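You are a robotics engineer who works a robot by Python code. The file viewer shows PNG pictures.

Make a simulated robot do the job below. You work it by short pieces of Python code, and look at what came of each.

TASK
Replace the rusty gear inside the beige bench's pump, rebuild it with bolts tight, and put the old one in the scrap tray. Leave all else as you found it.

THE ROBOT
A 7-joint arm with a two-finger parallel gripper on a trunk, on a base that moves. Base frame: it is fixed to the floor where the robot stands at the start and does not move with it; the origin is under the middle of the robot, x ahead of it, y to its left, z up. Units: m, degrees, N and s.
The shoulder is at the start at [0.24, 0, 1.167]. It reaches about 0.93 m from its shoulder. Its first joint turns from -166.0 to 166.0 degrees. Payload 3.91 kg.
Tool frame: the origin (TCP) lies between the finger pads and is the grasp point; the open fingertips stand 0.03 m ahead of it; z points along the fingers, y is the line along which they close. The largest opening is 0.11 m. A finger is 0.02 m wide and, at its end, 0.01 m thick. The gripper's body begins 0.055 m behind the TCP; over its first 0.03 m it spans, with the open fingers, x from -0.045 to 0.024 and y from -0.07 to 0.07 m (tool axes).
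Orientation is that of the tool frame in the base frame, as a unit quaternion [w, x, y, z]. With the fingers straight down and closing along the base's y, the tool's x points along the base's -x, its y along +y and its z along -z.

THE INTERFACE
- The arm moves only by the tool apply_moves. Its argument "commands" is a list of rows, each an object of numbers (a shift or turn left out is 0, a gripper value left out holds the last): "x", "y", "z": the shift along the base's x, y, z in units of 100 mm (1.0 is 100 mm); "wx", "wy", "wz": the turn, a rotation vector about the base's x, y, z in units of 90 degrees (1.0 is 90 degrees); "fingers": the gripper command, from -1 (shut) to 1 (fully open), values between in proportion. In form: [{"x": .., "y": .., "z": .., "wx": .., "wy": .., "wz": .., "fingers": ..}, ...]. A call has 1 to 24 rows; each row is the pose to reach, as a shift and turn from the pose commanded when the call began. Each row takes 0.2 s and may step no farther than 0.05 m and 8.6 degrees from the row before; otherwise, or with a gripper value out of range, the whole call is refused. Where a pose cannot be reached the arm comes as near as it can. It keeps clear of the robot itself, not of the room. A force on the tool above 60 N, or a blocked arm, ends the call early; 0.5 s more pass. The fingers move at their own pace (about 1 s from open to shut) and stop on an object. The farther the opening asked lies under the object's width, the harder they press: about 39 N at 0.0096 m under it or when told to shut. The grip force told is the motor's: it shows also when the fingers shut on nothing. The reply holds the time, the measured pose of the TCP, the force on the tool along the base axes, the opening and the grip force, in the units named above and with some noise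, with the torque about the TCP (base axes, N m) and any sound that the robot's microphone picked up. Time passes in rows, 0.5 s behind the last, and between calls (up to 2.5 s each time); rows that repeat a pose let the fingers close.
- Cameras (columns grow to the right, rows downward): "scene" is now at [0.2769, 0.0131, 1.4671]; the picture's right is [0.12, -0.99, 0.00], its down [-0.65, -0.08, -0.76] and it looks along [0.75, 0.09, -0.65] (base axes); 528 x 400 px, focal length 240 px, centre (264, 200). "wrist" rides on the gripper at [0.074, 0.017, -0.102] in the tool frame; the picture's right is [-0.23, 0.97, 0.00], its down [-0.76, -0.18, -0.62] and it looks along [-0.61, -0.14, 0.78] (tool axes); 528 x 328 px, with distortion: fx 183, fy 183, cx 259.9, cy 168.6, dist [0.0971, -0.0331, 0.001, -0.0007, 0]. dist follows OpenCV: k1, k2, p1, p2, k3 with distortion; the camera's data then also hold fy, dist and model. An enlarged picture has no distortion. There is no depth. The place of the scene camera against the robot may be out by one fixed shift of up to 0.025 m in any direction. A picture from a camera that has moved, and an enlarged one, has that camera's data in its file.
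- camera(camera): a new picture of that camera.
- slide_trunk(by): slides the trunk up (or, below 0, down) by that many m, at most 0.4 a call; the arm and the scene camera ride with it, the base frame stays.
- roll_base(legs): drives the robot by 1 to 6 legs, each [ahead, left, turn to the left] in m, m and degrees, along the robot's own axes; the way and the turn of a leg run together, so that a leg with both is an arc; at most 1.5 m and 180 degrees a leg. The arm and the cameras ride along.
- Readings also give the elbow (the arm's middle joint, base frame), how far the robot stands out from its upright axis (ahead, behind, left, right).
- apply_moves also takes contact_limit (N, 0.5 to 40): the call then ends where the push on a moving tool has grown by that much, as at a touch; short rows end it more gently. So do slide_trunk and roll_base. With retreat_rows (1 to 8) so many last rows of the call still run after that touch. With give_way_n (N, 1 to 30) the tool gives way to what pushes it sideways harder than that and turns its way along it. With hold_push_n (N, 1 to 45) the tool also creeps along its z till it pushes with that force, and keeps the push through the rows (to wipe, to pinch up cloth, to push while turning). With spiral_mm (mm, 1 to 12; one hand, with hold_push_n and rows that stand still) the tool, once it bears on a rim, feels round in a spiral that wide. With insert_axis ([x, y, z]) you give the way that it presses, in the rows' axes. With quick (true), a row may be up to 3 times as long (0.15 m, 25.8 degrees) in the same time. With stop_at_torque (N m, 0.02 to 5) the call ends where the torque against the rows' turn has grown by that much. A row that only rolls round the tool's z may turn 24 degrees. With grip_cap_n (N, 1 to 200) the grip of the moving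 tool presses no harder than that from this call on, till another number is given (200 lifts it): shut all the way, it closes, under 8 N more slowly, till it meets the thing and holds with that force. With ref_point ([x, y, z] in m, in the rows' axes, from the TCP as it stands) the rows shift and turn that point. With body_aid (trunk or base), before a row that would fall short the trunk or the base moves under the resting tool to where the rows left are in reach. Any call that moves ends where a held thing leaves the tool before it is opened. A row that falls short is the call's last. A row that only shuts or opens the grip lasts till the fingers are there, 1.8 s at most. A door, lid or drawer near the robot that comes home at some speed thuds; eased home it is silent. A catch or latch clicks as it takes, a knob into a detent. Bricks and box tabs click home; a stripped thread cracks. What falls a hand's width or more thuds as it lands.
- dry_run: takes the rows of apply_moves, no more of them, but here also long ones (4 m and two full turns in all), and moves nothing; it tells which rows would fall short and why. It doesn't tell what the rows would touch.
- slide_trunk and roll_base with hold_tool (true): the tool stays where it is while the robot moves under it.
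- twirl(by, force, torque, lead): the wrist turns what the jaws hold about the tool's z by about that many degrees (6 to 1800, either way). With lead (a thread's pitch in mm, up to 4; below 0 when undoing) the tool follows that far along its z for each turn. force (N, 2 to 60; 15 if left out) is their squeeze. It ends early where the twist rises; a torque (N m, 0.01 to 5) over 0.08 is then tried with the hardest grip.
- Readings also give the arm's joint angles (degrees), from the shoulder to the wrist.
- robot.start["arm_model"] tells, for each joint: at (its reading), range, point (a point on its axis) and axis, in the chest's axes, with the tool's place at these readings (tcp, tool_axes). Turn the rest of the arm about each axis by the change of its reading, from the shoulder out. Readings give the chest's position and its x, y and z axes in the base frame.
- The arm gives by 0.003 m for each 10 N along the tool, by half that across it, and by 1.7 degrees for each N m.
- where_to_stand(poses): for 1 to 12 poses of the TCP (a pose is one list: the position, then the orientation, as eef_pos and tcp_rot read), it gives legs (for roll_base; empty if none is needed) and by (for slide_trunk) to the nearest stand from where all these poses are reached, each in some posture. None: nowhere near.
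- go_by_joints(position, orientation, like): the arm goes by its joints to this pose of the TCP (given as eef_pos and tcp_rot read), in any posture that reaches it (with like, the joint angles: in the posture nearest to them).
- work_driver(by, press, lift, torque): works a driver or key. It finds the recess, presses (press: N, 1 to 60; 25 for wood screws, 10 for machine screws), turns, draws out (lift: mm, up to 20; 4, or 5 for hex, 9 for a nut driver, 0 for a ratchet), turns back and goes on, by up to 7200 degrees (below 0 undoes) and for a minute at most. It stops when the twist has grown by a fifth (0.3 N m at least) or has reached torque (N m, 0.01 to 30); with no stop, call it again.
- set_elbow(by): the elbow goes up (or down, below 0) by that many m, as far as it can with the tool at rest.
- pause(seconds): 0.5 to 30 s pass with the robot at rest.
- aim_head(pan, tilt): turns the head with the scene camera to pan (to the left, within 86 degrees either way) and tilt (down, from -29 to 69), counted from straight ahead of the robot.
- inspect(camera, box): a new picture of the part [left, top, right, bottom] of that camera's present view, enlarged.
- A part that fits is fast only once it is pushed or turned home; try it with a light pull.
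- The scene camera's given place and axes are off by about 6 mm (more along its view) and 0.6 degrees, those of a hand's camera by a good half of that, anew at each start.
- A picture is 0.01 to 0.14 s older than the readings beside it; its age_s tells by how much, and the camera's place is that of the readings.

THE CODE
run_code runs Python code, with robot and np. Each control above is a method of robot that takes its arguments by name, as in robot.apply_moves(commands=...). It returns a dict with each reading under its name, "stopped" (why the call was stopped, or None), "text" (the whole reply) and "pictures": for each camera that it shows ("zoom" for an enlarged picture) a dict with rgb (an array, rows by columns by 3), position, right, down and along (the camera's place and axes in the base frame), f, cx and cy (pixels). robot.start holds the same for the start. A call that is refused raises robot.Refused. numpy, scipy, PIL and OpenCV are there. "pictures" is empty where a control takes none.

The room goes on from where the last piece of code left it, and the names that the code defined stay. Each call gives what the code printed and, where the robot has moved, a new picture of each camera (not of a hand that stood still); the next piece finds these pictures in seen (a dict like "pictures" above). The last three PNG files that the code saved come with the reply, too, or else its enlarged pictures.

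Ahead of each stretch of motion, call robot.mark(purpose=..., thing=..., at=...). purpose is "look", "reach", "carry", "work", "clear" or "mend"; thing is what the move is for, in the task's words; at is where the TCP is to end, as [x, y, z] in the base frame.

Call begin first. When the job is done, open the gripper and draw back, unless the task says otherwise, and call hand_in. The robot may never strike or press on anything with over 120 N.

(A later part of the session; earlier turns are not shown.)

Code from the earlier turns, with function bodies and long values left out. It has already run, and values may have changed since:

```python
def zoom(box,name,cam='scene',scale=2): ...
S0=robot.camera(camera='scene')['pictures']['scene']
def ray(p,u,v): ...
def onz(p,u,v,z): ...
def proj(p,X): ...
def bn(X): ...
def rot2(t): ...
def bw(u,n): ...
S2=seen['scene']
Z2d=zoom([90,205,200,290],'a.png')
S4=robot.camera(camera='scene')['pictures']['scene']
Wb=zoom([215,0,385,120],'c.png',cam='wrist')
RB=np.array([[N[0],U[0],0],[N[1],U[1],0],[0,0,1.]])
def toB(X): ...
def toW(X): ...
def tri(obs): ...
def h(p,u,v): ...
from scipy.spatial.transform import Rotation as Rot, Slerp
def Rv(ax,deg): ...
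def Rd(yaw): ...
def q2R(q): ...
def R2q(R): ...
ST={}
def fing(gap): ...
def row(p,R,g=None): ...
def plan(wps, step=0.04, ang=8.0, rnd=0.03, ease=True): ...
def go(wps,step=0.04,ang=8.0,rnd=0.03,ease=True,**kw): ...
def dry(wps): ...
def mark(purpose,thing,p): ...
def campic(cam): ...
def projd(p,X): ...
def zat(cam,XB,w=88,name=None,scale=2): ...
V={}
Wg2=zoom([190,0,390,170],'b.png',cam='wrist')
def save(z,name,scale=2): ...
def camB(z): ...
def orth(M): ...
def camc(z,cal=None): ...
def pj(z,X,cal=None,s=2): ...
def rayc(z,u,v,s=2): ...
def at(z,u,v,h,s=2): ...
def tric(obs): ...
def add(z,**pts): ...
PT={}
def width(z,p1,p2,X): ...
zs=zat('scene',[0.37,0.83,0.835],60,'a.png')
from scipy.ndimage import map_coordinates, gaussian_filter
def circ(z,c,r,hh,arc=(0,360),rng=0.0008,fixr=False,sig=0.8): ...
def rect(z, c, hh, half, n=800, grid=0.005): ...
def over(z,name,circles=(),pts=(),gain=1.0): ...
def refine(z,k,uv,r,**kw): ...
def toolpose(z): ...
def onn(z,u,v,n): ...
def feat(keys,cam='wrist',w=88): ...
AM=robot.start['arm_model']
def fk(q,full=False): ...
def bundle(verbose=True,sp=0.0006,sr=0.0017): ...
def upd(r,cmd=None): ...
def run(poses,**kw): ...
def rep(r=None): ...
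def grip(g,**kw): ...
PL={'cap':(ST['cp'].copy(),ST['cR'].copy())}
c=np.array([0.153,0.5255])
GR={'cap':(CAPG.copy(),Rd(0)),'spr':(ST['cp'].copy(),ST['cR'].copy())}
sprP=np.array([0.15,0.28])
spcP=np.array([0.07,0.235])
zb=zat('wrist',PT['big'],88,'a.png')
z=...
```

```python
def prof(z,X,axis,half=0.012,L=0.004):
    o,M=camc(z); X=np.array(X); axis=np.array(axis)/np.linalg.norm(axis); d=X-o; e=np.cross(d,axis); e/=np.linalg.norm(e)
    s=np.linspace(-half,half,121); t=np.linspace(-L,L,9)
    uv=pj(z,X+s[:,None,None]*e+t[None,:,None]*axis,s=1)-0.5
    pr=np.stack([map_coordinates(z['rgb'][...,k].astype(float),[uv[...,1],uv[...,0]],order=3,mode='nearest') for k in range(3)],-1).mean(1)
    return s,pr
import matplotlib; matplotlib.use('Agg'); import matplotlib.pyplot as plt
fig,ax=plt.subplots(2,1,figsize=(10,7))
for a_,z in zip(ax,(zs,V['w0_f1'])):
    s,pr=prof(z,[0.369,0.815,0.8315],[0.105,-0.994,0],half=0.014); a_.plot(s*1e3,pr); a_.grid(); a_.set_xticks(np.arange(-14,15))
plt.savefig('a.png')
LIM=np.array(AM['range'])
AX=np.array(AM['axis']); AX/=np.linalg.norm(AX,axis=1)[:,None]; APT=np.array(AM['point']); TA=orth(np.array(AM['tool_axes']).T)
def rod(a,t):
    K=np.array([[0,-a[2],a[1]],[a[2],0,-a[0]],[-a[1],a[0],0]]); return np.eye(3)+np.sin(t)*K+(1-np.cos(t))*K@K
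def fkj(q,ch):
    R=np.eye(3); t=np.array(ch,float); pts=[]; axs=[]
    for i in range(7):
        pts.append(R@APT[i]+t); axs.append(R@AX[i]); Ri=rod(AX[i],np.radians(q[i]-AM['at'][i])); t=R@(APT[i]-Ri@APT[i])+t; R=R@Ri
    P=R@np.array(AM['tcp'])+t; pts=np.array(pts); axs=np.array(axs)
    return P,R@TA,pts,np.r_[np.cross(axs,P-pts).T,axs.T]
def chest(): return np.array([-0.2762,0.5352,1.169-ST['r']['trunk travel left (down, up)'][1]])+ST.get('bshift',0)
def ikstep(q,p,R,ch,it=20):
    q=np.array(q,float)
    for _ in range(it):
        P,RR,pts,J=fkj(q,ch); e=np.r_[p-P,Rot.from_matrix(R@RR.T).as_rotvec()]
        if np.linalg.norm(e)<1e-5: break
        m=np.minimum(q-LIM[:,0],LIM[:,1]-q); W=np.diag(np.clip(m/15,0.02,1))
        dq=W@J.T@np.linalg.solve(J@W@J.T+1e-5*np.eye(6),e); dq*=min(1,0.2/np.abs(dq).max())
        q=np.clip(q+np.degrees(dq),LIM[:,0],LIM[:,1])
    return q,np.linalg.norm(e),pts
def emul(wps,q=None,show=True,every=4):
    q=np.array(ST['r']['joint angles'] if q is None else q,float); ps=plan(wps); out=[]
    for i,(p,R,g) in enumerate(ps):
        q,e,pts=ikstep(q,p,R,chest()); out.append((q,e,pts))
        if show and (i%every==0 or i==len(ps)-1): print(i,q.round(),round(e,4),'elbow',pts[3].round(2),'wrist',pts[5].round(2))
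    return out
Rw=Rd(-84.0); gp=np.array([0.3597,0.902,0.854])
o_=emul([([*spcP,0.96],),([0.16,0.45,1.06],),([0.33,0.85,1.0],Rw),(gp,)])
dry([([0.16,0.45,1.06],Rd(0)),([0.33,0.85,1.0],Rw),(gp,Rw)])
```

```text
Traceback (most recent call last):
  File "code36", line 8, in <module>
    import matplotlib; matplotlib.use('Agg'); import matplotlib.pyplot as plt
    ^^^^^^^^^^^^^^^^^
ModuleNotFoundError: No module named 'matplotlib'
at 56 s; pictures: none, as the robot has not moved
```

```python
for z in (zs,V['w0_f1']):
    s,pr=prof(z,[0.369,0.815,0.8315],[0.105,-0.994,0],half=0.012)
    print([(round(a*1e3,1),int(b[2]-b[0]),int(b.mean())) for a,b in zip(s,pr) if 6<abs(a*1e3)<10.1])
LIM=np.array(AM['range'])
AX=np.array(AM['axis']); AX/=np.linalg.norm(AX,axis=1)[:,None]; APT=np.array(AM['point']); TA=orth(np.array(AM['tool_axes']).T)
def rod(a,t):
    K=np.array([[0,-a[2],a[1]],[a[2],0,-a[0]],[-a[1],a[0],0]]); return np.eye(3)+np.sin(t)*K+(1-np.cos(t))*K@K
def fkj(q,ch):
    R=np.eye(3); t=np.array(ch,float); pts=[]; axs=[]
    for i in range(7):
        pts.append(R@APT[i]+t); axs.append(R@AX[i]); Ri=rod(AX[i],np.radians(q[i]-AM['at'][i])); t=R@(APT[i]-Ri@APT[i])+t; R=R@Ri
    P=R@np.array(AM['tcp'])+t; pts=np.array(pts); axs=np.array(axs)
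    return P,R@TA,pts,np.r_[np.cross(axs,P-pts).T,axs.T]
def chest(): return np.array([-0.2762,0.5352,1.169-ST['r']['trunk travel left (down, up)'][1]])+ST.get('bshift',0)
def ikstep(q,p,R,ch,it=20):
    q=np.array(q,float)
    for _ in range(it):
        P,RR,pts,J=fkj(q,ch); e=np.r_[p-P,Rot.from_matrix(R@RR.T).as_rotvec()]
        if np.linalg.norm(e)<1e-5: break
        m=np.minimum(q-LIM[:,0],LIM[:,1]-q); W=np.diag(np.clip(m/15,0.02,1))
        dq=W@J.T@np.linalg.solve(J@W@J.T+1e-5*np.eye(6),e); dq*=min(1,0.2/np.abs(dq).max())
        q=np.clip(q+np.degrees(dq),LIM[:,0],LIM[:,1])
    return q,np.linalg.norm(e),pts
def emul(wps,q=None,show=True,every=4,**kw):
    q=np.array(ST['r']['joint angles'] if q is None else q,float); ps=plan(wps,**kw); out=[]
    for i,(p,R,g) in enumerate(ps):
        q,e,pts=ikstep(q,p,R,chest()); out.append((q,e,pts))
        if show and (i%every==0 or i==len(ps)-1): print(i,q.round(),round(e,4),'elbow',pts[3].round(2),'wrist',pts[5].round(2))
    return out
Rw=Rd(-84.0); gp=np.array([0.3597,0.902,0.854])
o_=emul([([*spcP,0.96],),([0.16,0.45,1.06],),([0.33,0.85,1.0],Rw),(gp,)])
dry([([0.16,0.45,1.06],Rd(0)),([0.33,0.85,1.0],Rw),(gp,Rw)])
```

```text
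[(np.float64(-10.0), 0, 97), (np.float64(-9.8), 4, 102), (np.float64(-9.6), 9, 106), (np.float64(-9.4), 15, 109), (np.float64(-9.2), 21, 110), (np.float64(-9.0), 26, 112), (np.float64(-8.8), 31, 115), (np.float64(-8.6), 34, 120), (np.float64(-8.4), 37, 122), (np.float64(-8.2), 38, 123), (np.float64(-8.0), 39, 123), (np.float64(-7.8), 40, 122), (np.float64(-7.6), 40, 123), (np.float64(-7.4), 40, 123), (np.float64(-7.2), 40, 123), (np.float64(-7.0), 40, 124), (np.float64(-6.8), 40, 125), (np.float64(-6.6), 40, 125), (np.float64(-6.4), 40, 125), (np.float64(-6.2), 39, 123), (np.float64(6.0), -5, 63), (np.float64(6.2), -5, 62), (np.float64(6.4), -5, 59), (np.float64(6.6), -5, 54), (np.float64(6.8), -5, 46), (np.float64(7.0), -4, 39), (np.float64(7.2), -4, 34), (np.float64(7.4), -4, 33), (np.float64(7.6), -4, 35), (np.float64(7.8), -4, 37), (np.float64(8.0), -4, 39), (np.float64(8.2), -4, 40), (np.float64(8.4), -4, 42), (np.float64(8.6), -4, 43), (np.float64(8.8), -5, 44), (np.float64(9.0), -5, 46), (np.float64(9.2), -5, 48), (np.float64(9.4), -5, 50), (np.float64(9.6), -5, 51), (np.float64(9.8), -5, 53), (np.float64(10.0), -6, 54)]
[(np.float64(-10.0), -5, 75), (np.float64(-9.8), -5, 74), (np.float64(-9.6), -5, 74), (np.float64(-9.4), -4, 74), (np.float64(-9.2), -2, 76), (np.float64(-9.0), 0, 78), (np.float64(-8.8), 3, 82), (np.float64(-8.6), 7, 85), (np.float64(-8.4), 11, 88), (np.float64(-8.2), 16, 91), (np.float64(-8.0), 21, 95), (np.float64(-7.8), 25, 98), (np.float64(-7.6), 29, 102), (np.float64(-7.4), 32, 104), (np.float64(-7.2), 34, 105), (np.float64(-7.0), 35, 106), (np.float64(-6.8), 36, 106), (np.float64(-6.6), 37, 106), (np.float64(-6.4), 37, 107), (np.float64(-6.2), 37, 107), (np.float64(6.0), -4, 66), (np.float64(6.2), -4, 64), (np.float64(6.4), -4, 63), (np.float64(6.6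), -4, 61), (np.float64(6.8), -4, 59), (np.float64(7.0), -4, 57), (np.float64(7.2), -4, 53), (np.float64(7.4), -3, 48), (np.float64(7.6), -3, 43), (np.float64(7.8), -3, 38), (np.float64(8.0), -3, 35), (np.float64(8.2), -3, 34), (np.float64(8.4), -3, 35), (np.float64(8.6), -3, 36), (np.float64(8.8), -3, 37), (np.float64(9.0), -3, 38), (np.float64(9.2), -3, 39), (np.float64(9.4), -3, 42), (np.float64(9.6), -4, 44), (np.float64(9.8), -4, 47), (np.float64(10.0), -5, 50)]
0 [ -10.   93.  105.  125.  -84.  -76. -115.] 0.0 elbow [0.18 0.57 1.17] wrist [0.07 0.24 1.08]
4 [ -26.  101.   89.  131.  -99.  -83. -105.] 0.0 elbow [0.16 0.66 1.23] wrist [0.1 0.3 1.2]
8 [ -52.  102.   78.  132. -107.  -90.  -82.] 0.0 elbow [0.07 0.79 1.24] wrist [0.15 0.44 1.26]
12 [ -69.   94.   79.  123. -100.  -97.  -28.] 0.0 elbow [-0.01  0.86  1.2 ] wrist [0.22 0.58 1.25]
16 [-75.  90.  81. 105. -93. -98.  27.] 0.0 elbow [-0.05  0.87  1.17] wrist [0.28 0.72 1.22]
20 [-71.  88.  85.  78. -87. -95.  77.] 0.0 elbow [-0.03  0.86  1.15] wrist [0.33 0.86 1.18]
24 [-65.  80.  90.  61. -81. -85.  88.] 0.0 elbow [0.01 0.84 1.1 ] wrist [0.36 0.9  1.06]
every row is in reach
at 56 s; pictures: scene, wrist
```

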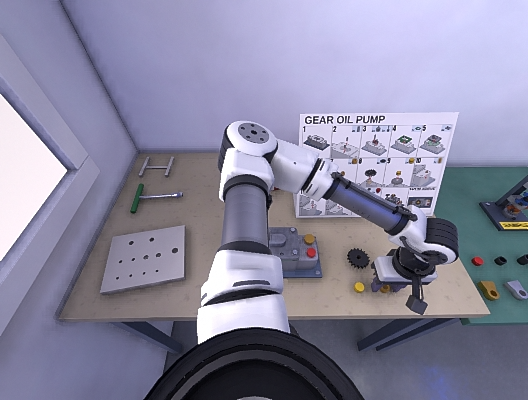

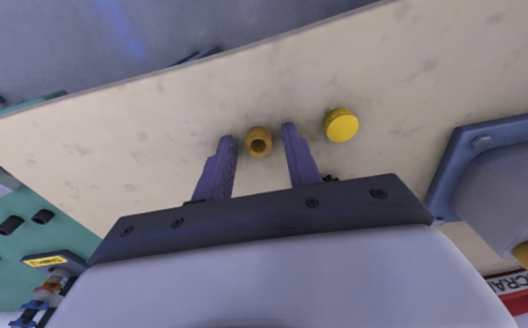

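```python
def Rh(beta,up=1,pitch=0):
    b=np.radians(beta); z=np.array([np.cos(b),np.sin(b),0]); x=np.array([0,0,1.])*up; R=np.array([x,np.cross(z,x),z]).T
    return R
HOLE=np.array([0.1638,0.7762])
qw=o_[-1][0]
import copy
def emul_from(p0,R0_,q,wps,**kw):
    s=(ST['cp'],ST['cR']); ST['cp'],ST['cR']=np.array(p0,float),R0_
    try: return emul(wps,q=q,**kw)
    finally: ST['cp'],ST['cR']=s
for beta in (0,20,40,60,90,120):
    R=Rh(beta); p=np.r_[HOLE,0.935]-R[:,2]*0.022
    o=emul_from(gp,Rw,qw,[(gp+[-0.02,-0.03,0.12],),(p+[0.06,0,0.13],R),(p+[0,0,0.05],),(p,)],show=False)
    print(beta,'maxerr',round(max(x[1] for x in o),4),'end',o[-1][0].round(),'elbow',o[-1][2][3].round(2),'wrist',o[-1][2][5].round(2),'max elbow u',max(x[2][3][1] for x in o).round(2))
# window frame position
zw=S4; zw['cam']='scene'
print(tric([(dict(S0,cam='scene'),915/1.5,315/1.5),(dict(S2,cam='scene'),70*2,165*2)]))
p=zoom([0,100,150,300],'a.png')
```

```text
0 maxerr 0.0 end [-148.   61.  125.  133.   19.    5.  115.] elbow [-0.42  0.72  0.97] wrist [-0.06  0.78  0.93] max elbow u 0.9
20 maxerr 0.0243 end [-124.   80.  137.  141.   61.  -51.   66.] elbow [-0.35  0.84  1.07] wrist [-0.05  0.7   0.93] max elbow u 0.9
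40 maxerr 0.0477 end [ -84.   94.  146.  143.   35. -108.   54.] elbow [-0.12  0.89  1.16] wrist [-0.01  0.63  0.93] max elbow u 0.89
60 maxerr 0.2812 end [ -43.  108.  147.  139.  -28. -115.    9.] elbow [0.09 0.76 1.25] wrist [0.07 0.54 0.96] max elbow u 0.88
90 maxerr 0.1289 end [ -33.  110.  147.  122.  -70. -115.    1.] elbow [0.13 0.71 1.26] wrist [0.17 0.53 0.95] max elbow u 0.87
120 maxerr 0.1481 end [ -31.  108.  147.  102.  -96. -115.    5.] elbow [0.14 0.7  1.25] wrist [0.28 0.56 0.95] max elbow u 0.86
(array([0.4483, 1.162 , 0.8832]), [25.3, 25.3])
at 56 s; pictures: a.png
```

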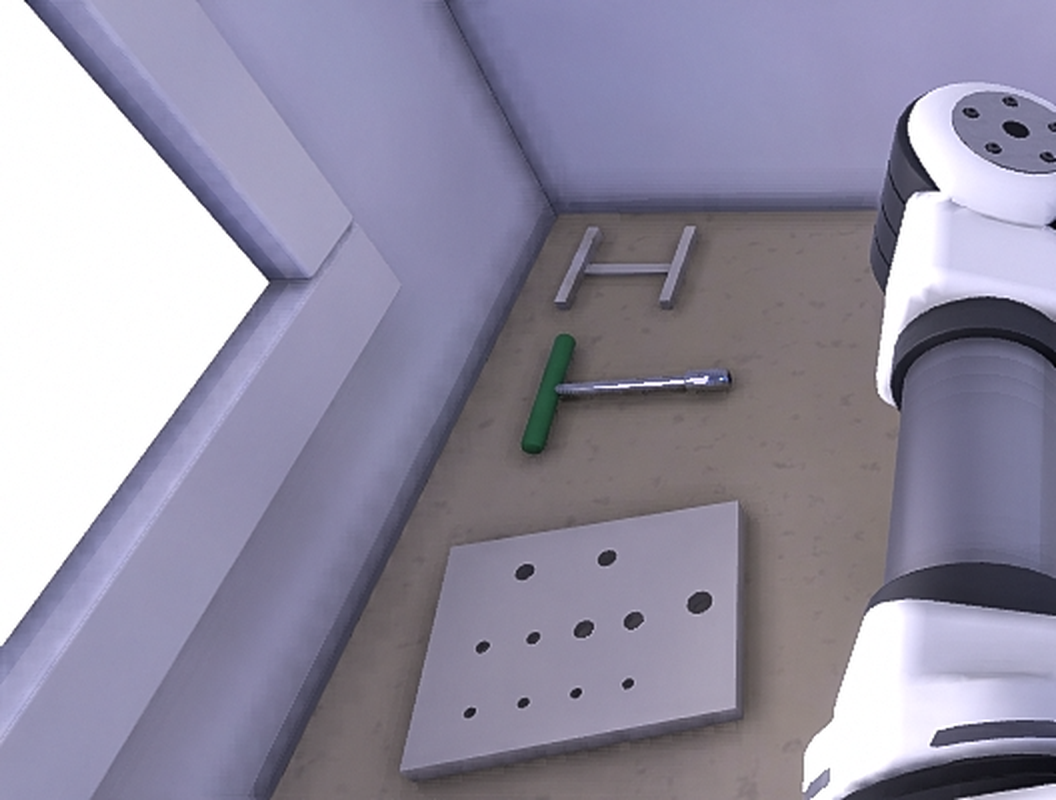

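```python
p['cam']='scene'; S0c=dict(S0,cam='scene'); W2c=None
# frame outer lower corner and the room's vertical corner
print('frame corner',tric([(S0c,915/1.5,315/1.5),(p,400,287)]))
print('frame joint',tric([(S0c,918/1.5,282/1.5),(p,353,222)]))
print('glass corner',tric([(S0c,884/1.5,282/1.5),(p,270,280)]))
def onu(z,u,v,uu):
    o,d=rayc(z,u,v); return o+d*(uu-o[1])/d[1]
for uu in (1.02,1.03,1.04,1.05): print(uu,onu(p,450,5,uu),onu(p,540,180,uu))
print('table corner',at(p,556,214,0.823))
print('board top-left',tric([(dict(S2,cam='scene'),301*2,105*2),(Wg2,522,458)]),'bottom-left',at(Wg2,207,133,0.825),'foot back-left',at(Wg2,513,34,0.825),'table back edge',at(Wg2,735,0,0.823),at(Wg2,655,388,0.823))
for beta in (-15,-30):
    R=Rh(beta); pp=np.r_[HOLE,0.925]-R[:,2]*0.022
    o=emul_from(gp,Rw,qw,[(gp+[-0.02,-0.03,0.12],),(pp+[0.06,0,0.13],R),(pp+[0,0,0.05],),(pp,)],show=True)
    dry([([0.16,0.45,1.06],Rd(0)),([0.33,0.85,1.0],Rw),(gp,Rw),(gp+[-0.02,-0.03,0.12],Rw),(pp+[0.06,0,0.13],R),(pp,R)])
```

```text
frame corner (array([0.3543, 0.9995, 0.9557]), [4.2, 4.2])
frame joint (array([0.3522, 0.9982, 1.0162]), [3.9, 3.9])
glass corner (array([0.2926, 1.0198, 1.0191]), [3.2, 3.2])
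1.02 [0.586  1.02   1.0381] [0.5879 1.02   0.8655]
1.03 [0.6011 1.03   1.0301] [0.603  1.03   0.8539]
1.04 [0.6162 1.04   1.022 ] [0.6181 1.04   0.8422]
1.05 [0.6313 1.05   1.014 ] [0.6333 1.05   0.8306]
table corner [0.5903 1.0228 0.823 ]
board top-left (array([0.4333, 0.4404, 1.0854]), [0.9, 0.9]) bottom-left [0.284  0.4366 0.825 ] foot back-left [0.4734 0.4407 0.825 ] table back edge [0.6008 0.4208 0.823 ] [0.6075 0.0148 0.823 ]
0 [-66.  81.  90.  64. -82. -86.  86.] 0.0 elbow [-0.    0.85  1.11] wrist [0.36 0.9  1.08]
4 [-76.  88.  85.  87. -82. -89.  81.] 0.0 elbow [-0.06  0.88  1.15] wrist [0.3  0.85 1.18]
8 [-91.  87.  87. 113. -64. -73.  87.] 0.0 elbow [-0.15  0.9   1.15] wrist [0.2  0.79 1.17]
12 [-106.   83.   91.  129.  -45.  -53.   99.] 0.0 elbow [-0.24  0.89  1.12] wrist [0.1  0.78 1.14]
16 [-120.   79.   99.  135.  -32.  -23.  118.] 0.0 elbow [-0.32  0.86  1.09] wrist [0.03 0.8  1.09]
20 [-127.   82.  107.  130.  -23.   12.  131.] 0.0 elbow [-0.36  0.84  1.1 ] wrist [-0.    0.84  1.04]
24 [-134.   75.  123.  124.  -15.   23.  139.] 0.0 elbow [-0.39  0.8   1.05] wrist [-0.06  0.83  0.92]
would fall short: row 5, 6 (row 5: the arm would meet the robot's body; short by 0.022 m and 28.0 degrees; the last pose is in reach with the trunk moved by -0.05 m; with body_aid the robot looks for a place from which the rows are in reach)
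0 [-66.  81.  90.  64. -82. -86.  86.] 0.0 elbow [-0.    0.85  1.11] wrist [0.36 0.9  1.08]
4 [-77.  88.  85.  87. -82. -88.  82.] 0.0 elbow [-0.06  0.88  1.15] wrist [0.3  0.85 1.18]
8 [-92.  85.  85. 111. -68. -71.  92.] 0.0 elbow [-0.15  0.9   1.13] wrist [0.2  0.81 1.17]
12 [-107.   79.   88.  125.  -57.  -50.  112.] 0.0 elbow [-0.25  0.88  1.09] wrist [0.11 0.81 1.14]
16 [-118.   84.   98.  128.  -72.  -15.  150.] 0.0 elbow [-0.31  0.87  1.12] wrist [0.05 0.84 1.09]
20 [-111.  109.  120.  121.  -56.   39.  147.] 0.0 elbow [-0.27  0.87  1.26] wrist [0.03 0.88 1.05]
24 [-113.   99.  134.  116.  -42.   49.  155.] 0.0 elbow [-0.29  0.88  1.19] wrist [-0.03  0.89  0.94]
25 [-112.   97.  135.  114.  -42.   49.  156.] 0.0 elbow [-0.29  0.88  1.18] wrist [-0.03  0.89  0.92]
would fall short: row 5, 6 (row 5: the arm would meet the robot's body; short by 0.009 m and 11.0 degrees; another posture of the arm reaches the last pose; with body_aid the robot looks for a place from which the rows are in reach)
at 56 s; pictures: scene, wrist
```

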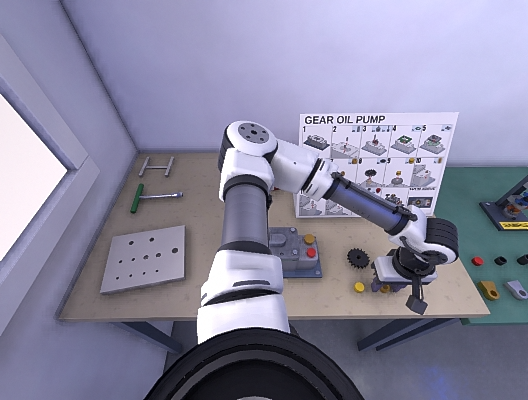

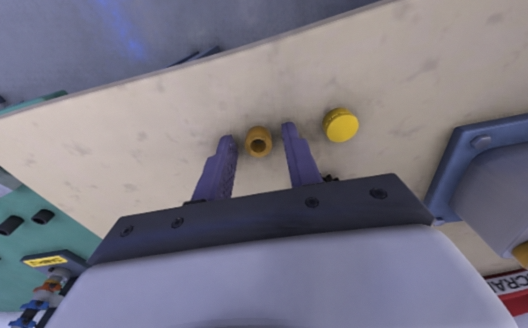

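```python
def dryt(wps): return robot.dry_run(commands=[row(w[0],w[1]) for w in wps])['text']
def pose(p,R): return [float(x) for x in toW(p)]+R2q(RB@R)
for up,Rw_,gz in ((1,Rd(-84),0.925),(-1,Rd(96),0.95)):
    for beta in (-45,-30,-15,0,15,30):
        R=Rh(beta,up); pp=np.r_[HOLE,gz]-R[:,2]*0.022
        t=dryt([([0.16,0.45,1.06],Rd(0)),([0.33,0.85,1.0],Rw_),(gp,Rw_),(gp+[-0.02,-0.03,0.10],Rw_),(pp+[0.12,-0.02,0.06],R),(pp+[0,0,0.04],R),(pp,R)])
        w=robot.where_to_stand(poses=[pose(pp,R),pose(pp+[0,0,0.04],R)])
        print(up,beta,t[:190],'|',w['text'][:150])
```

```text
1 -45 would fall short: row 6, 7 (row 6: the arm would meet the robot's body; short by 0.052 m and 0.0 degrees; another posture of the arm reaches the last pose; with body_aid the robot looks for  | legs: []
by: 0.0
1 -30 would fall short: row 6, 7 (row 6: the arm would meet the robot's body; short by 0.102 m and 0.0 degrees; another posture of the arm reaches the last pose; with body_aid the robot looks for  | legs: []
by: 0.0
1 -15 would fall short: row 6, 7 (row 6: the arm would meet the robot's body; short by 0.073 m and 0.0 degrees; the last pose is in reach with the trunk moved by -0.05 m; with body_aid the robot l | legs: []
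by: -0.1
1 0 would fall short: row 6 (row 6: the arm would meet the robot's body; short by 0.073 m and 0.0 degrees; the last pose is in reach with the trunk moved by -0.05 m; with body_aid the robot look | legs: []
by: -0.1
1 15 every row is in reach | legs: [[0.0, -0.075, 0.0]]
by: 0.0
1 30 every row is in reach | legs: []
by: 0.0
-1 -45 every row is in reach | legs: []
by: 0.0
-1 -30 every row is in reach | legs: []
by: 0.0
-1 -15 would fall short: row 6 (row 6: the arm would meet the robot's body; short by 0.115 m and 0.0 degrees; another posture of the arm reaches the last pose; with body_aid the robot looks for a p | legs: []
by: 0.0
-1 0 would fall short: row 6 (row 6: the arm would meet the robot's body; short by 0.114 m and 0.0 degrees; another posture of the arm reaches the last pose; with body_aid the robot looks for a p | legs: []
by: 0.0
-1 15 every row is in reach | legs: []
by: 0.0
-1 30 would fall short: row 6 (row 6: joint 4 at its end (1 is at the shoulder); short by 0.04 m and 0.0 degrees; another posture of the arm reaches the last pose; with body_aid the robot looks fo | legs: [[-0.075, 0.075, 0.0]]
by: 0.0
at 56 s; pictures: scene, wrist
```

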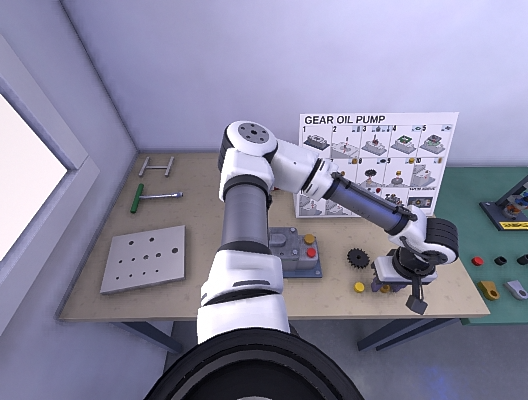

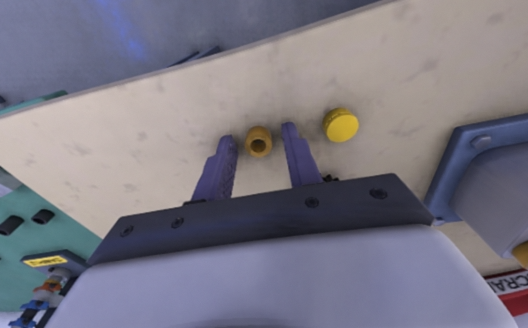

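```python
Rw=Rd(-84)
mark('reach','T-handle socket wrench',[0.3615,0.887,0.854])
r=go([([*spcP,0.97],),([0.15,0.45,1.05],Rd(-15)),([0.31,0.78,1.02],Rd(-75)),([0.362,0.86,0.92],Rw)],rnd=0.08)
V['w7_a']=zat('wrist',[0.362,0.87,0.831],260,'a.png')
V['s7']=zat('scene',[0.362,0.90,0.98],130,'b.png')
```

```text
track err mm [-0.3 -0.9  0.5] deg [ 0.17 -0.13  0.37]
t 60.7 p [0.3617 0.8591 0.9205] cp [0.3619 0.8598 0.9201] yaw -83.6 z [ 0.002  0.003 -1.   ] F [-0.3  0.2 -0.5] T [-0.    0.01 -0.02] gap 0.0398 0.0
   q [-66.3, 85.1, 88.2, 70.6, -84.6, -90.0, 79.3] elbow [-0.002  0.851  1.13 ] trunk [-0.676, 0.007]
at 61 s; pictures: scene, wrist, a.png, b.png
```

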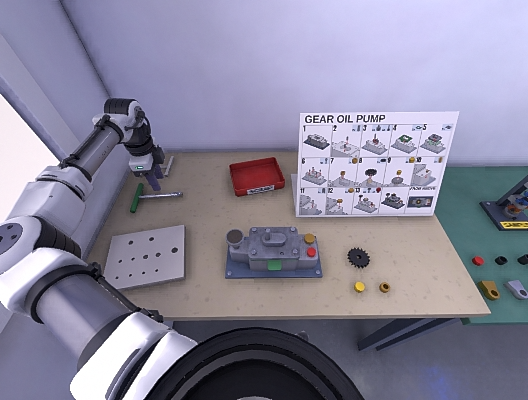

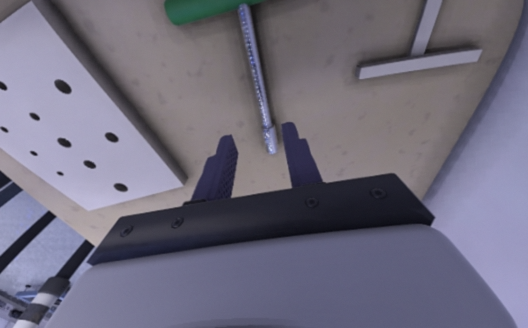

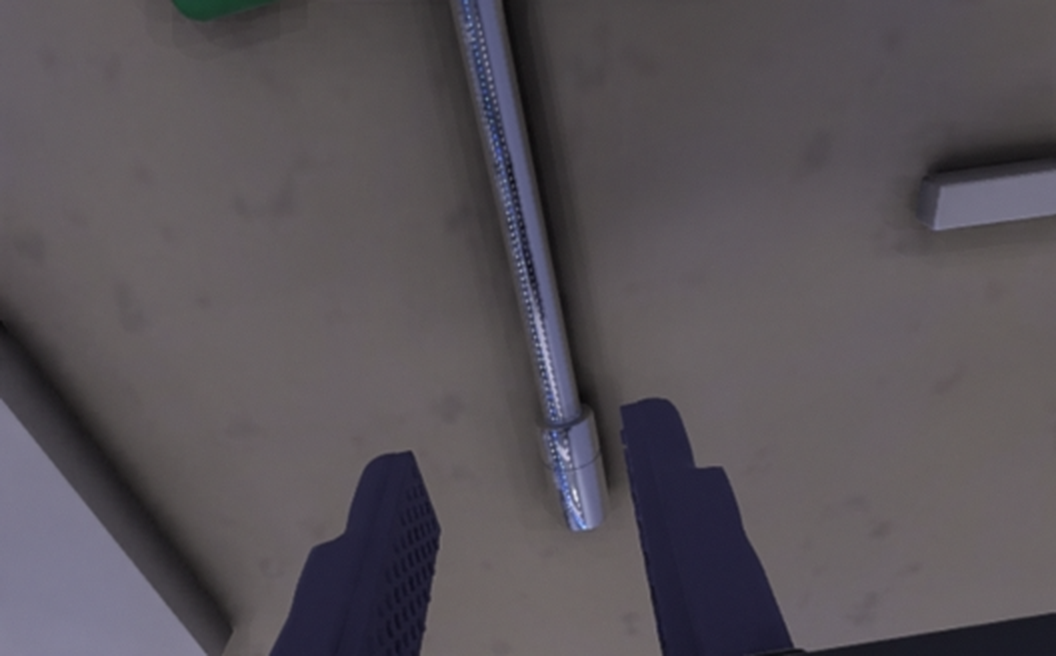

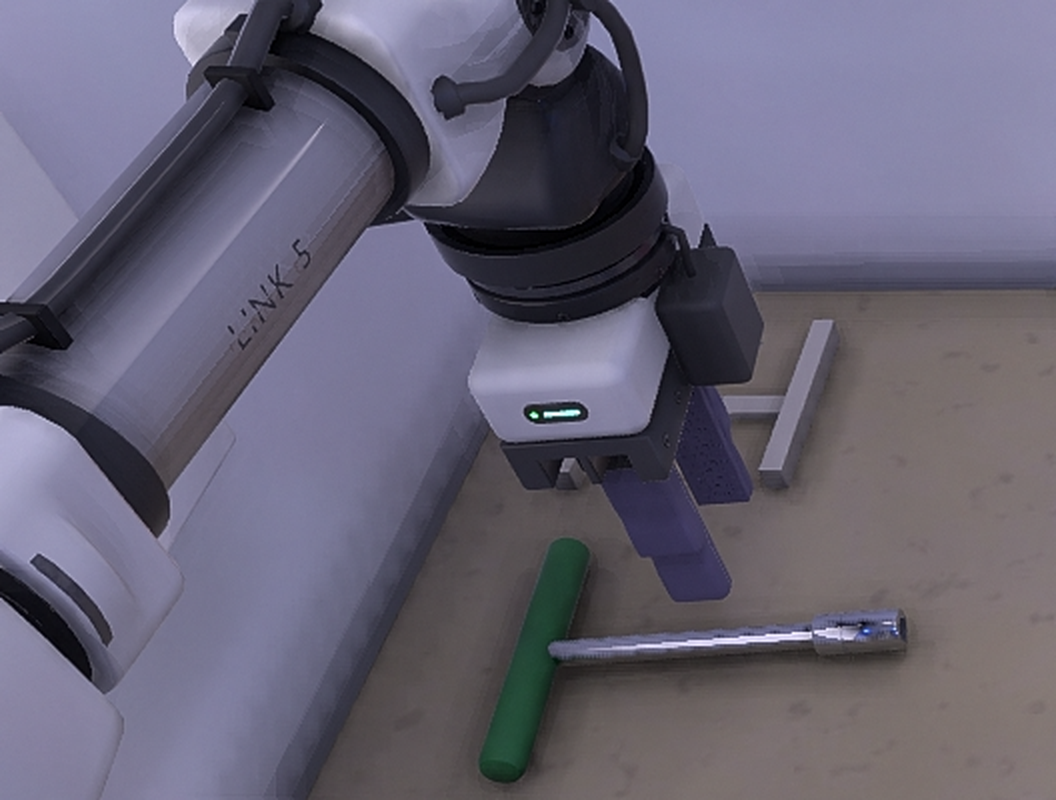

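```python
z=V['w7_a']; zc=0.831
A=at(z,476.5,0,zc); Bp=at(z,561,405,zc); E=at(z,585,529,zc+0.008); print(A,Bp,E)
d=(Bp-A); d/=np.linalg.norm(d); print('dir',d,np.degrees(np.arctan2(d[0],-d[1])))
z=V['s7']; print(at(z,553,651,zc),at(z,812,635,zc),at(z,903,631,zc),at(z,503,765,zc),at(z,571,553,zc))
zh=zat('wrist',[0.355,0.93,0.831],200,'a.png')
gp=A+d*((0.885-A[1])/d[1]); gp[2]=0.8545; print(gp)
yaw=-90+np.degrees(np.arctan2(d[0],-d[1])); Rw=Rd(yaw)
r=go([(gp+[0,0,0.025],Rw,0.03)],step=0.03)
r=go([(gp,Rw)],step=0.005,contact_limit=6)
```

```text
[0.3603 0.9335 0.831 ] [0.369  0.8453 0.831 ] [0.3724 0.8099 0.839 ]
dir [ 0.0973 -0.9953  0.    ] 5.5827062662558555
[0.36   0.9414 0.831 ] [0.3687 0.8402 0.831 ] [0.371  0.8041 0.831 ] [0.303  0.9414 0.831 ] [0.4136 0.9518 0.831 ]
[0.3651 0.885  0.8545]
   track err mm [ 0.5 -0.8 -0.4] deg [0.1  0.03 0.08]
t 61.9 p [0.3656 0.8842 0.8791] cp [0.3652 0.8848 0.8794] yaw -84.3 z [-0.     0.002 -1.   ] F [-0.3 -0.3 -0.1] T [-0.04  0.03 -0.01] gap 0.03 0.1
   q [-64.9, 81.8, 89.2, 63.9, -82.1, -87.0, 85.0] elbow [0.008 0.846 1.107] trunk [-0.676, 0.007]
   track err mm [ 0.5  0.2 -0.4] deg [ 0.11 -0.01  0.23]
t 63.4 p [0.3656 0.8852 0.8541] cp [0.3652 0.885  0.8544] yaw -84.2 z [ 0.     0.002 -1.   ] F [ 0.4 -0.8 -0.1] T [0.03 0.01 0.  ] gap 0.03 0.0
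   q [-64.5, 79.7, 89.9, 62.7, -80.6, -85.4, 85.5] elbow [0.008 0.839 1.094] trunk [-0.676, 0.007]
at 63 s; pictures: scene, wrist, a.png
```

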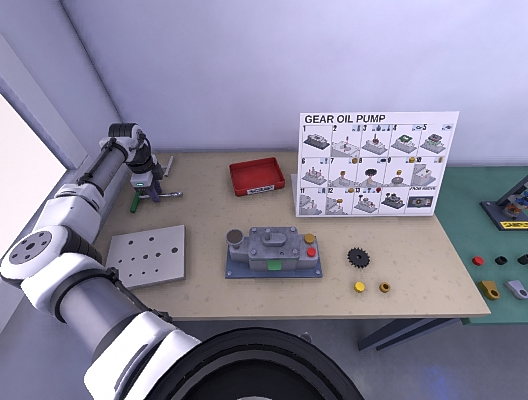

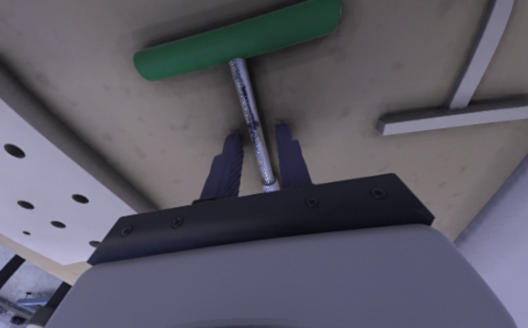

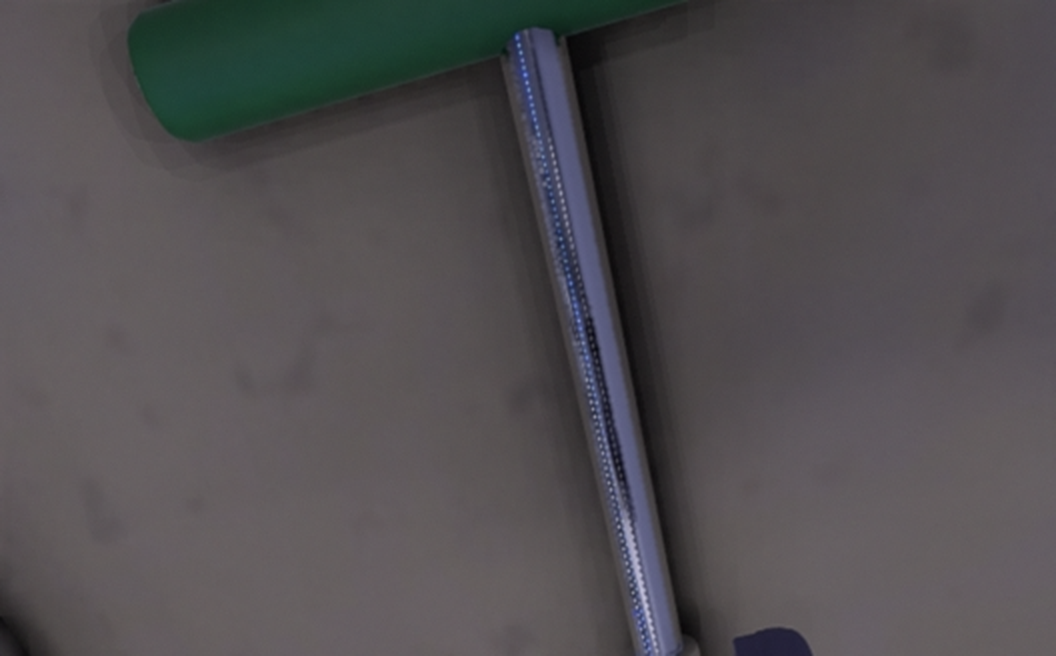

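```python
r=grip(0.0)
WR=(ST['cp'].copy(),ST['cR'].copy())
V['w8']=zat('wrist',[0.362,0.91,0.831],300,'a.png')
V['s8']=zat('scene',[0.362,0.86,0.84],88,'b.png')
z=V['s8']
L=0.885-0.8045
for beta in (0,10,15,20,25,30,35):
    R=Rh(beta); pp=np.r_[HOLE,0.828+L]-R[:,2]*0.0235
    wps=[(gp+[-0.005,-0.02,0.09],Rw),(pp+[0.10,0.0,0.10],R),(pp+[0,0,0.04],R),(pp,R)]
    ps=plan(wps,rnd=0.05)
    print(beta,len(ps),dryt(ps[-24:] if len(ps)>24 else ps)[:230])
    o=emul(wps,show=False); print('    ',round(max(x[1] for x in o),4),o[-1][0].round(),o[-1][2][3].round(2),o[-1][2][5].round(2))
```

```text
track err mm [ 0.4 -0.  -0.3] deg [ 0.16 -0.02  0.17]
t 64.4 p [0.3656 0.885  0.8541] cp [0.3653 0.885  0.8543] yaw -84.2 z [ 0.     0.003 -1.   ] F [-0.4 -0.2  0.5] T [ 0.06 -0.03 -0.02] gap 0.0093 38.5
   q [-64.5, 79.7, 89.9, 62.7, -80.6, -85.4, 85.5] elbow [0.008 0.839 1.094] trunk [-0.676, 0.007]
   >> mean force: [-0.28, -0.16, 0.34]
0 23 would fall short: row 19 (row 19: the arm would meet the robot's body; short by 0.01 m and 2.0 degrees; the last pose is in reach with the trunk moved by -0.15 m; with body_aid the robot looks for a place from which the rows are i
     0.0 [-151.   57.  127.  130.   35.    9.  103.] [-0.42  0.7   0.95] [-0.06  0.78  0.91]
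10 22 every row is in reach
     0.0 [-146.   62.  133.  134.   75.  -13.   64.] [-0.42  0.73  0.97] [-0.06  0.74  0.91]
15 22 every row is in reach
     0.0 [-128.   77.  138.  136.   70.  -42.   59.] [-0.37  0.82  1.06] [-0.06  0.72  0.91]
20 21 every row is in reach
     0.0 [-116.   84.  143.  138.   64.  -61.   58.] [-0.31  0.86  1.1 ] [-0.05  0.7   0.91]
25 21 every row is in reach
     0.0 [-106.   88.  146.  139.   58.  -76.   58.] [-0.26  0.89  1.12] [-0.04  0.68  0.91]
30 21 every row is in reach
     0.0 [-100.   88.  147.  139.   53.  -86.   59.] [-0.22  0.89  1.12] [-0.03  0.66  0.91]
35 21 every row is in reach
     0.0 [-95.  87. 147. 139.  48. -95.  59.] [-0.19  0.89  1.11] [-0.02  0.65  0.91]
at 64 s; pictures: scene, wrist, a.png, b.png
```

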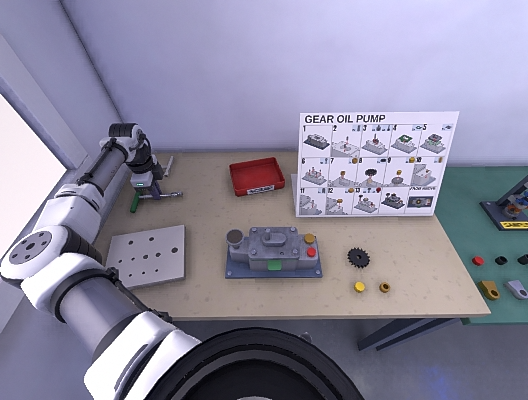

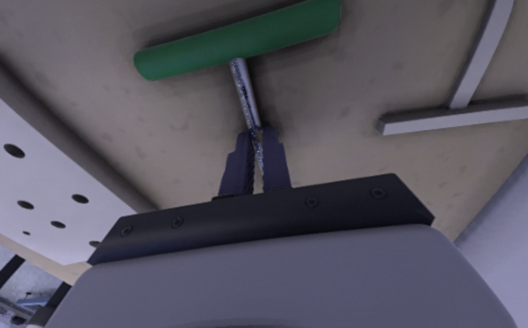

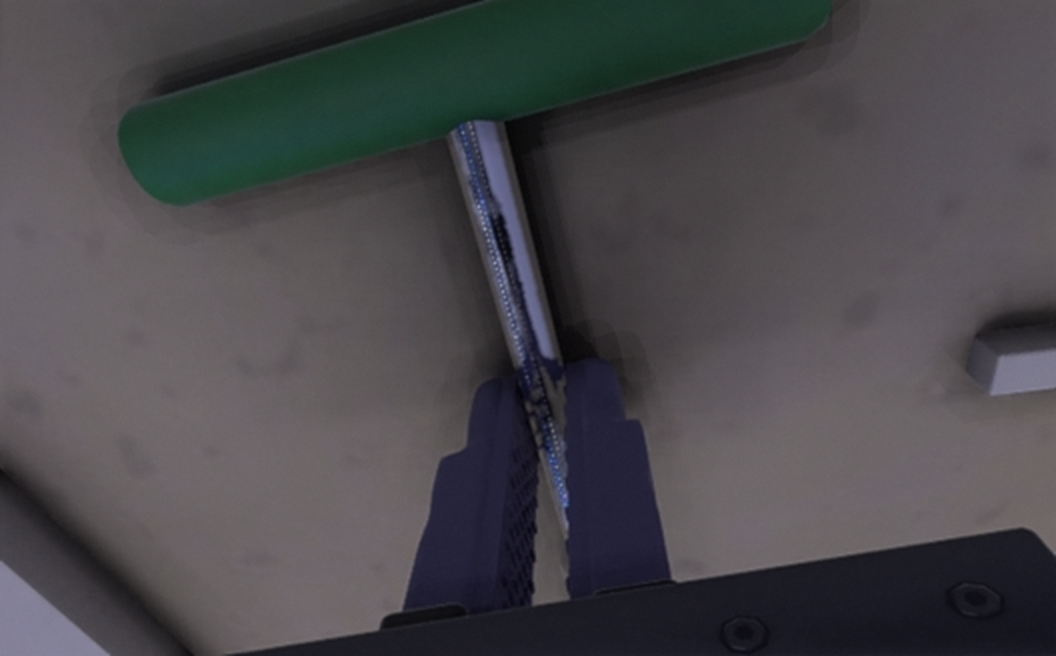

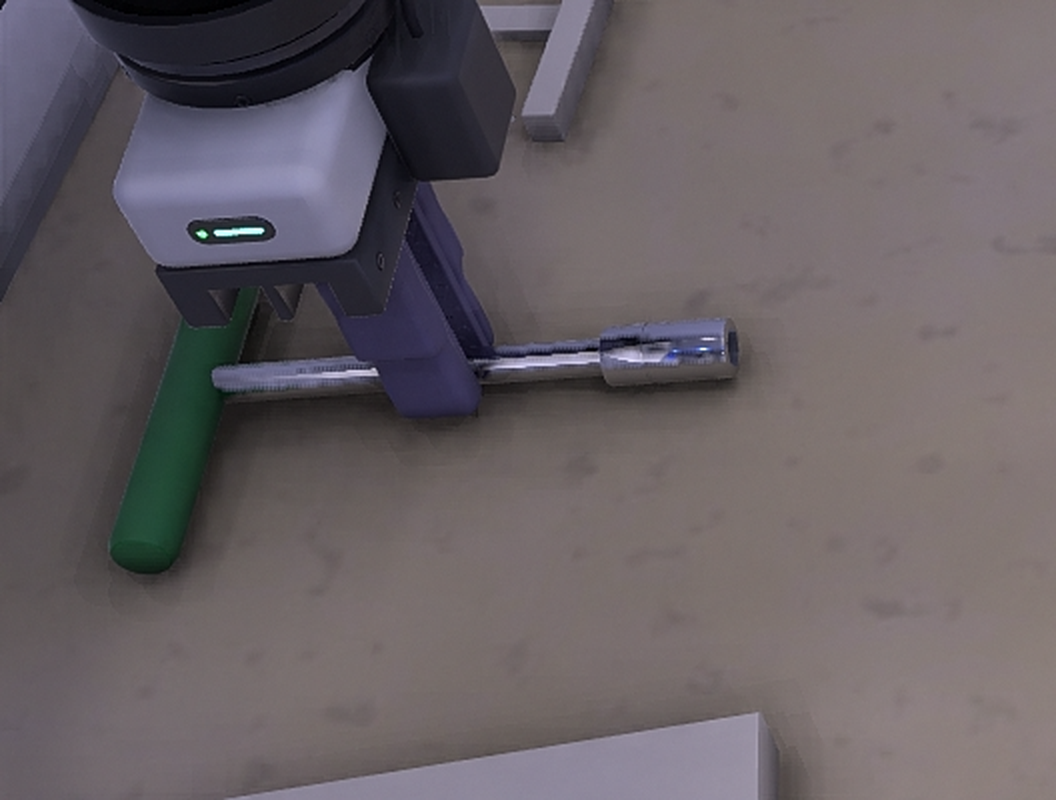

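```python
print('socket end',at(V['s8'],731,348,0.831),'shaft',at(V['s8'],601,356,0.831))
RH=Rh(18); TIP=np.array([-L,0,0.0235])   # socket tip in the tool frame
pp=np.r_[HOLE,0.828]-RH@TIP
wps=[(gp+[-0.005,-0.02,0.09],Rw),(pp+[0.10,0.0,0.10],RH),(pp+[0,0,0.05],RH),(pp+[0,0,0.022],RH)]
o=emul(wps,rnd=0.05,every=2)
mark('carry','T-handle socket wrench',pp)
r=go(wps,rnd=0.05)
V['s9']=zat('scene',[*HOLE,0.87],88,'a.png')
V['w9']=zat('wrist',ST['p']+RH@[0.03,0,0.0235],300,'b.png')
```

```text
socket end [0.3723 0.8048 0.831 ] shaft [0.3693 0.8397 0.831 ]
0 [-65.  81.  89.  65. -81. -87.  85.] 0.0 elbow [0.   0.84 1.11] wrist [0.36 0.88 1.08]
2 [-69.  86.  87.  76. -83. -91.  79.] 0.0 elbow [-0.02  0.86  1.14] wrist [0.35 0.85 1.15]
4 [-75.  88.  89.  91. -73. -85.  77.] 0.0 elbow [-0.05  0.87  1.15] wrist [0.31 0.81 1.15]
6 [-81.  89.  92. 106. -61. -80.  75.] 0.0 elbow [-0.08  0.88  1.16] wrist [0.26 0.76 1.14]
8 [-85.  91.  96. 118. -47. -76.  72.] 0.0 elbow [-0.11  0.89  1.16] wrist [0.21 0.73 1.13]
10 [-90.  92. 101. 127. -29. -73.  70.] 0.0 elbow [-0.14  0.9   1.17] wrist [0.16 0.71 1.1 ]
12 [-95.  91. 107. 134.  -9. -70.  70.] 0.0 elbow [-0.17  0.9   1.16] wrist [0.12 0.7  1.07]
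14 [-100.   90.  114.  138.   13.  -65.   69.] 0.0 elbow [-0.2   0.9   1.15] wrist [0.08 0.7  1.04]
16 [-105.   88.  121.  137.   38.  -57.   67.] 0.0 elbow [-0.24  0.89  1.13] wrist [0.05 0.71 1.  ]
18 [-116.   87.  131.  143.   52.  -55.   64.] 0.0 elbow [-0.31  0.87  1.12] wrist [-0.03  0.71  0.97]
20 [-121.   84.  139.  140.   63.  -54.   60.] 0.0 elbow [-0.34  0.85  1.1 ] wrist [-0.05  0.71  0.93]
   track err mm [ 0.8 -0.6  1.2] deg [ 0.03 -0.1   0.06]
t 69.0 p [0.1423 0.7683 0.9317] cp [0.1417 0.7688 0.9308] yaw -161.9 z [0.951 0.31  0.002] F [ 0.6 -0.  -1.7] T [ 0.01  0.04 -0.03] gap 0.0093 38.3
   q [-115.1, 88.7, 141.0, 140.5, 62.2, -60.6, 56.7] elbow [-0.31   0.869  1.124] trunk [-0.676, 0.007]
at 69 s; pictures: scene, wrist, a.png, b.png
```

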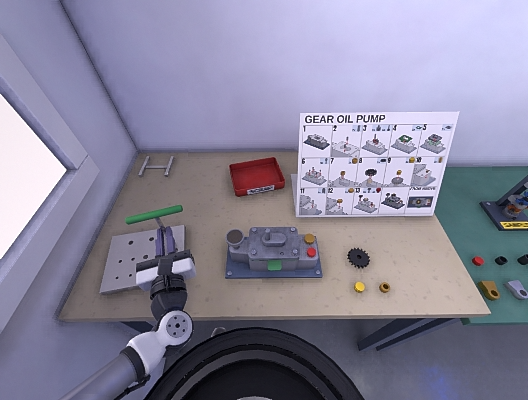

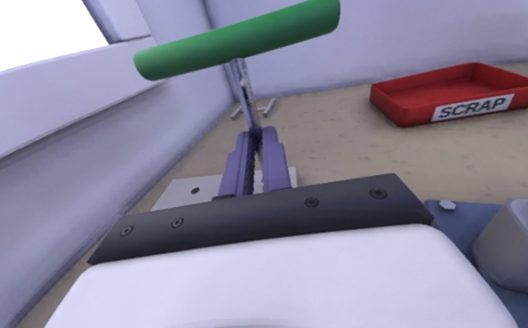

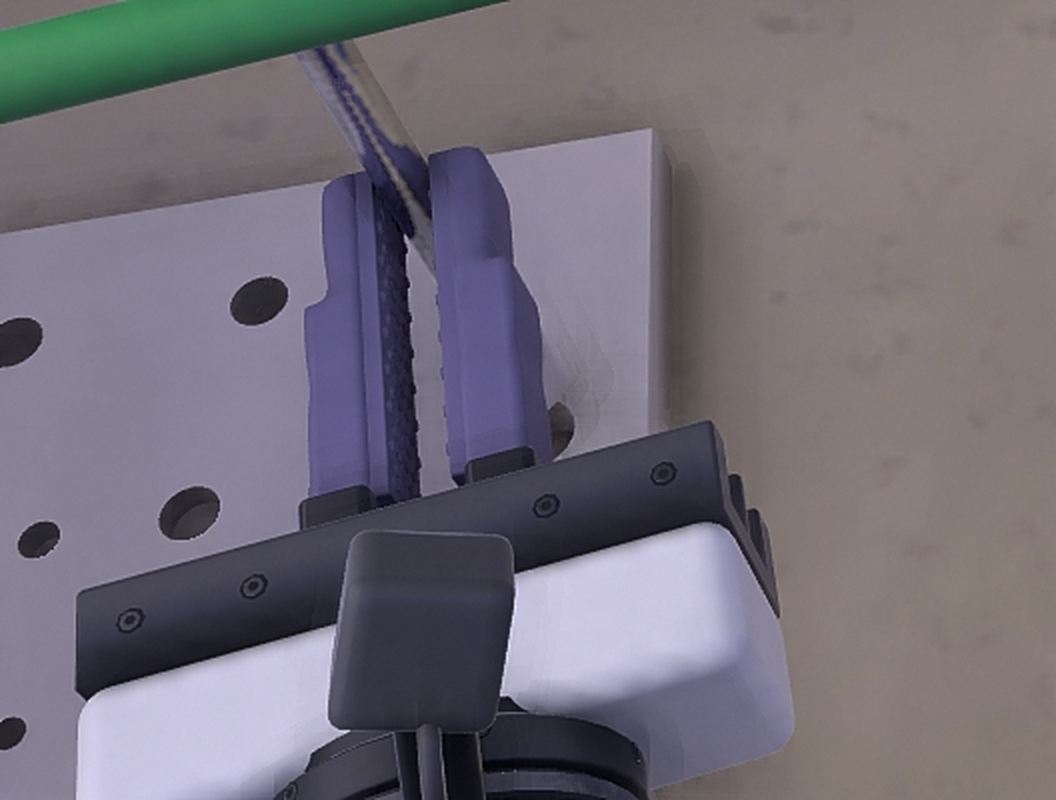

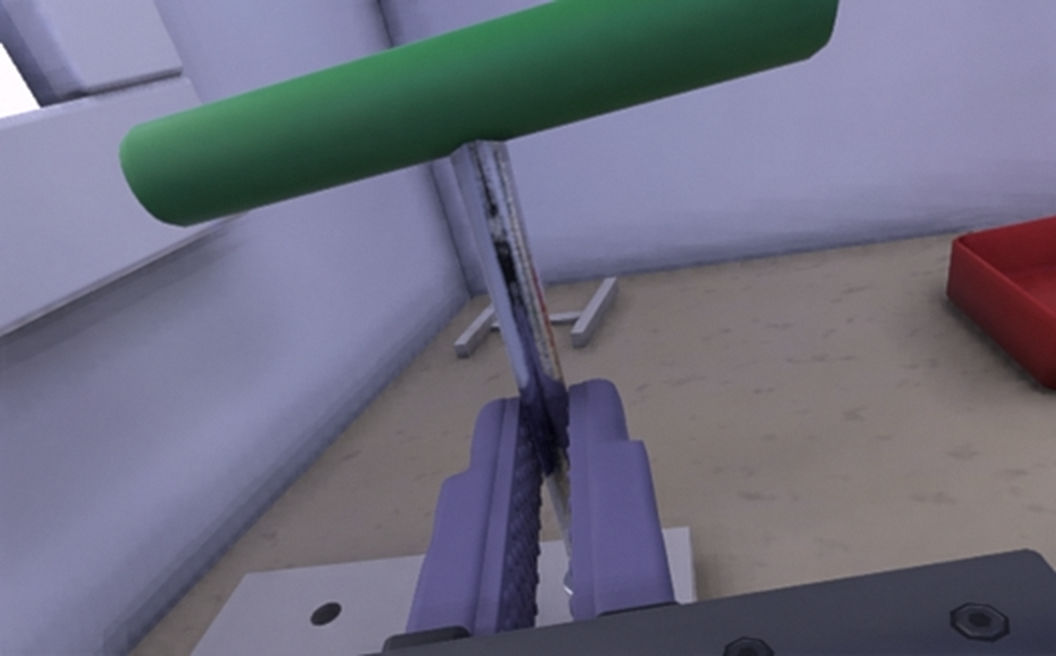

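```python
r=go([(pp+[0,0,-0.004],RH)],step=0.003,contact_limit=3)
print('tip',ST['p']+ST['R']@TIP)
```

```text
t 70.8 p [0.1414 0.7694 0.9175] cp [0.1415 0.7689 0.9175] yaw -161.9 z [0.95  0.311 0.004] F [-0.3  0.6  0. ] T [ 0.02 -0.01  0.01] gap 0.0093 39.0
   q [-114.8, 87.3, 142.3, 138.8, 64.0, -60.8, 56.1] elbow [-0.307  0.87   1.112] trunk [-0.674, 0.009]
   >> stopped in row 7: the force on the tool changed by as much as was asked; the commanded pose now lies on the row's line, as far along as the tool got
tip [0.164  0.7768 0.8371]
at 71 s; pictures: scene, wrist
```

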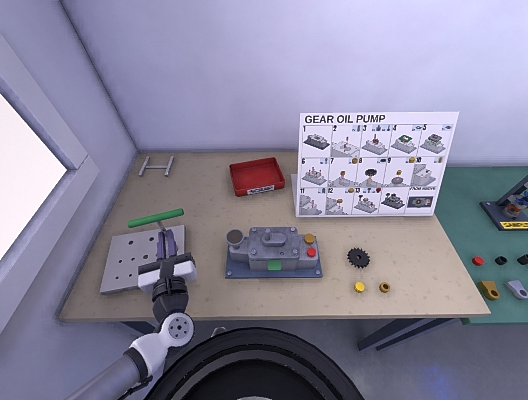

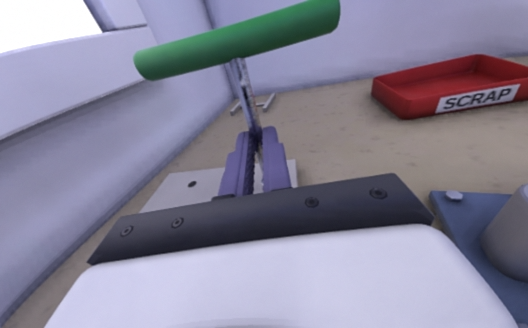

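```python
V['s10']=zat('scene',[*HOLE,0.85],60,'a.png')
mark('work','T-handle socket wrench',pp)
hold=[(ST['cp'].copy(),ST['cR'].copy(),None)]*4
r=run(hold,hold_push_n=5,spiral_mm=3,insert_axis=[0,0,-1])
print('tip',ST['p']+ST['R']@TIP)
V['w10']=zat('wrist',ST['p']+RH@[0.03,0,0.0235],300,'b.png')
```

```text
t 88.0 p [0.1424 0.7665 0.9171] cp [0.1424 0.7665 0.9171] yaw -162.6 z [0.954 0.299 0.009] F [1.9 2.1 3.1] T [ 0.13 -0.16 -0.02] gap 0.0093 39.1
   q [-114.7, 87.1, 142.6, 138.6, 65.0, -60.6, 56.0] elbow [-0.307  0.869  1.113] trunk [-0.674, 0.009]
   >> mean force: [0.08, 0.07, 3.38]
   >> the tool went since the first touch: [-0.0021, -0.002, -0.001]
tip [0.1654 0.7742 0.8368]
at 88 s; pictures: scene, wrist, a.png, b.png
```

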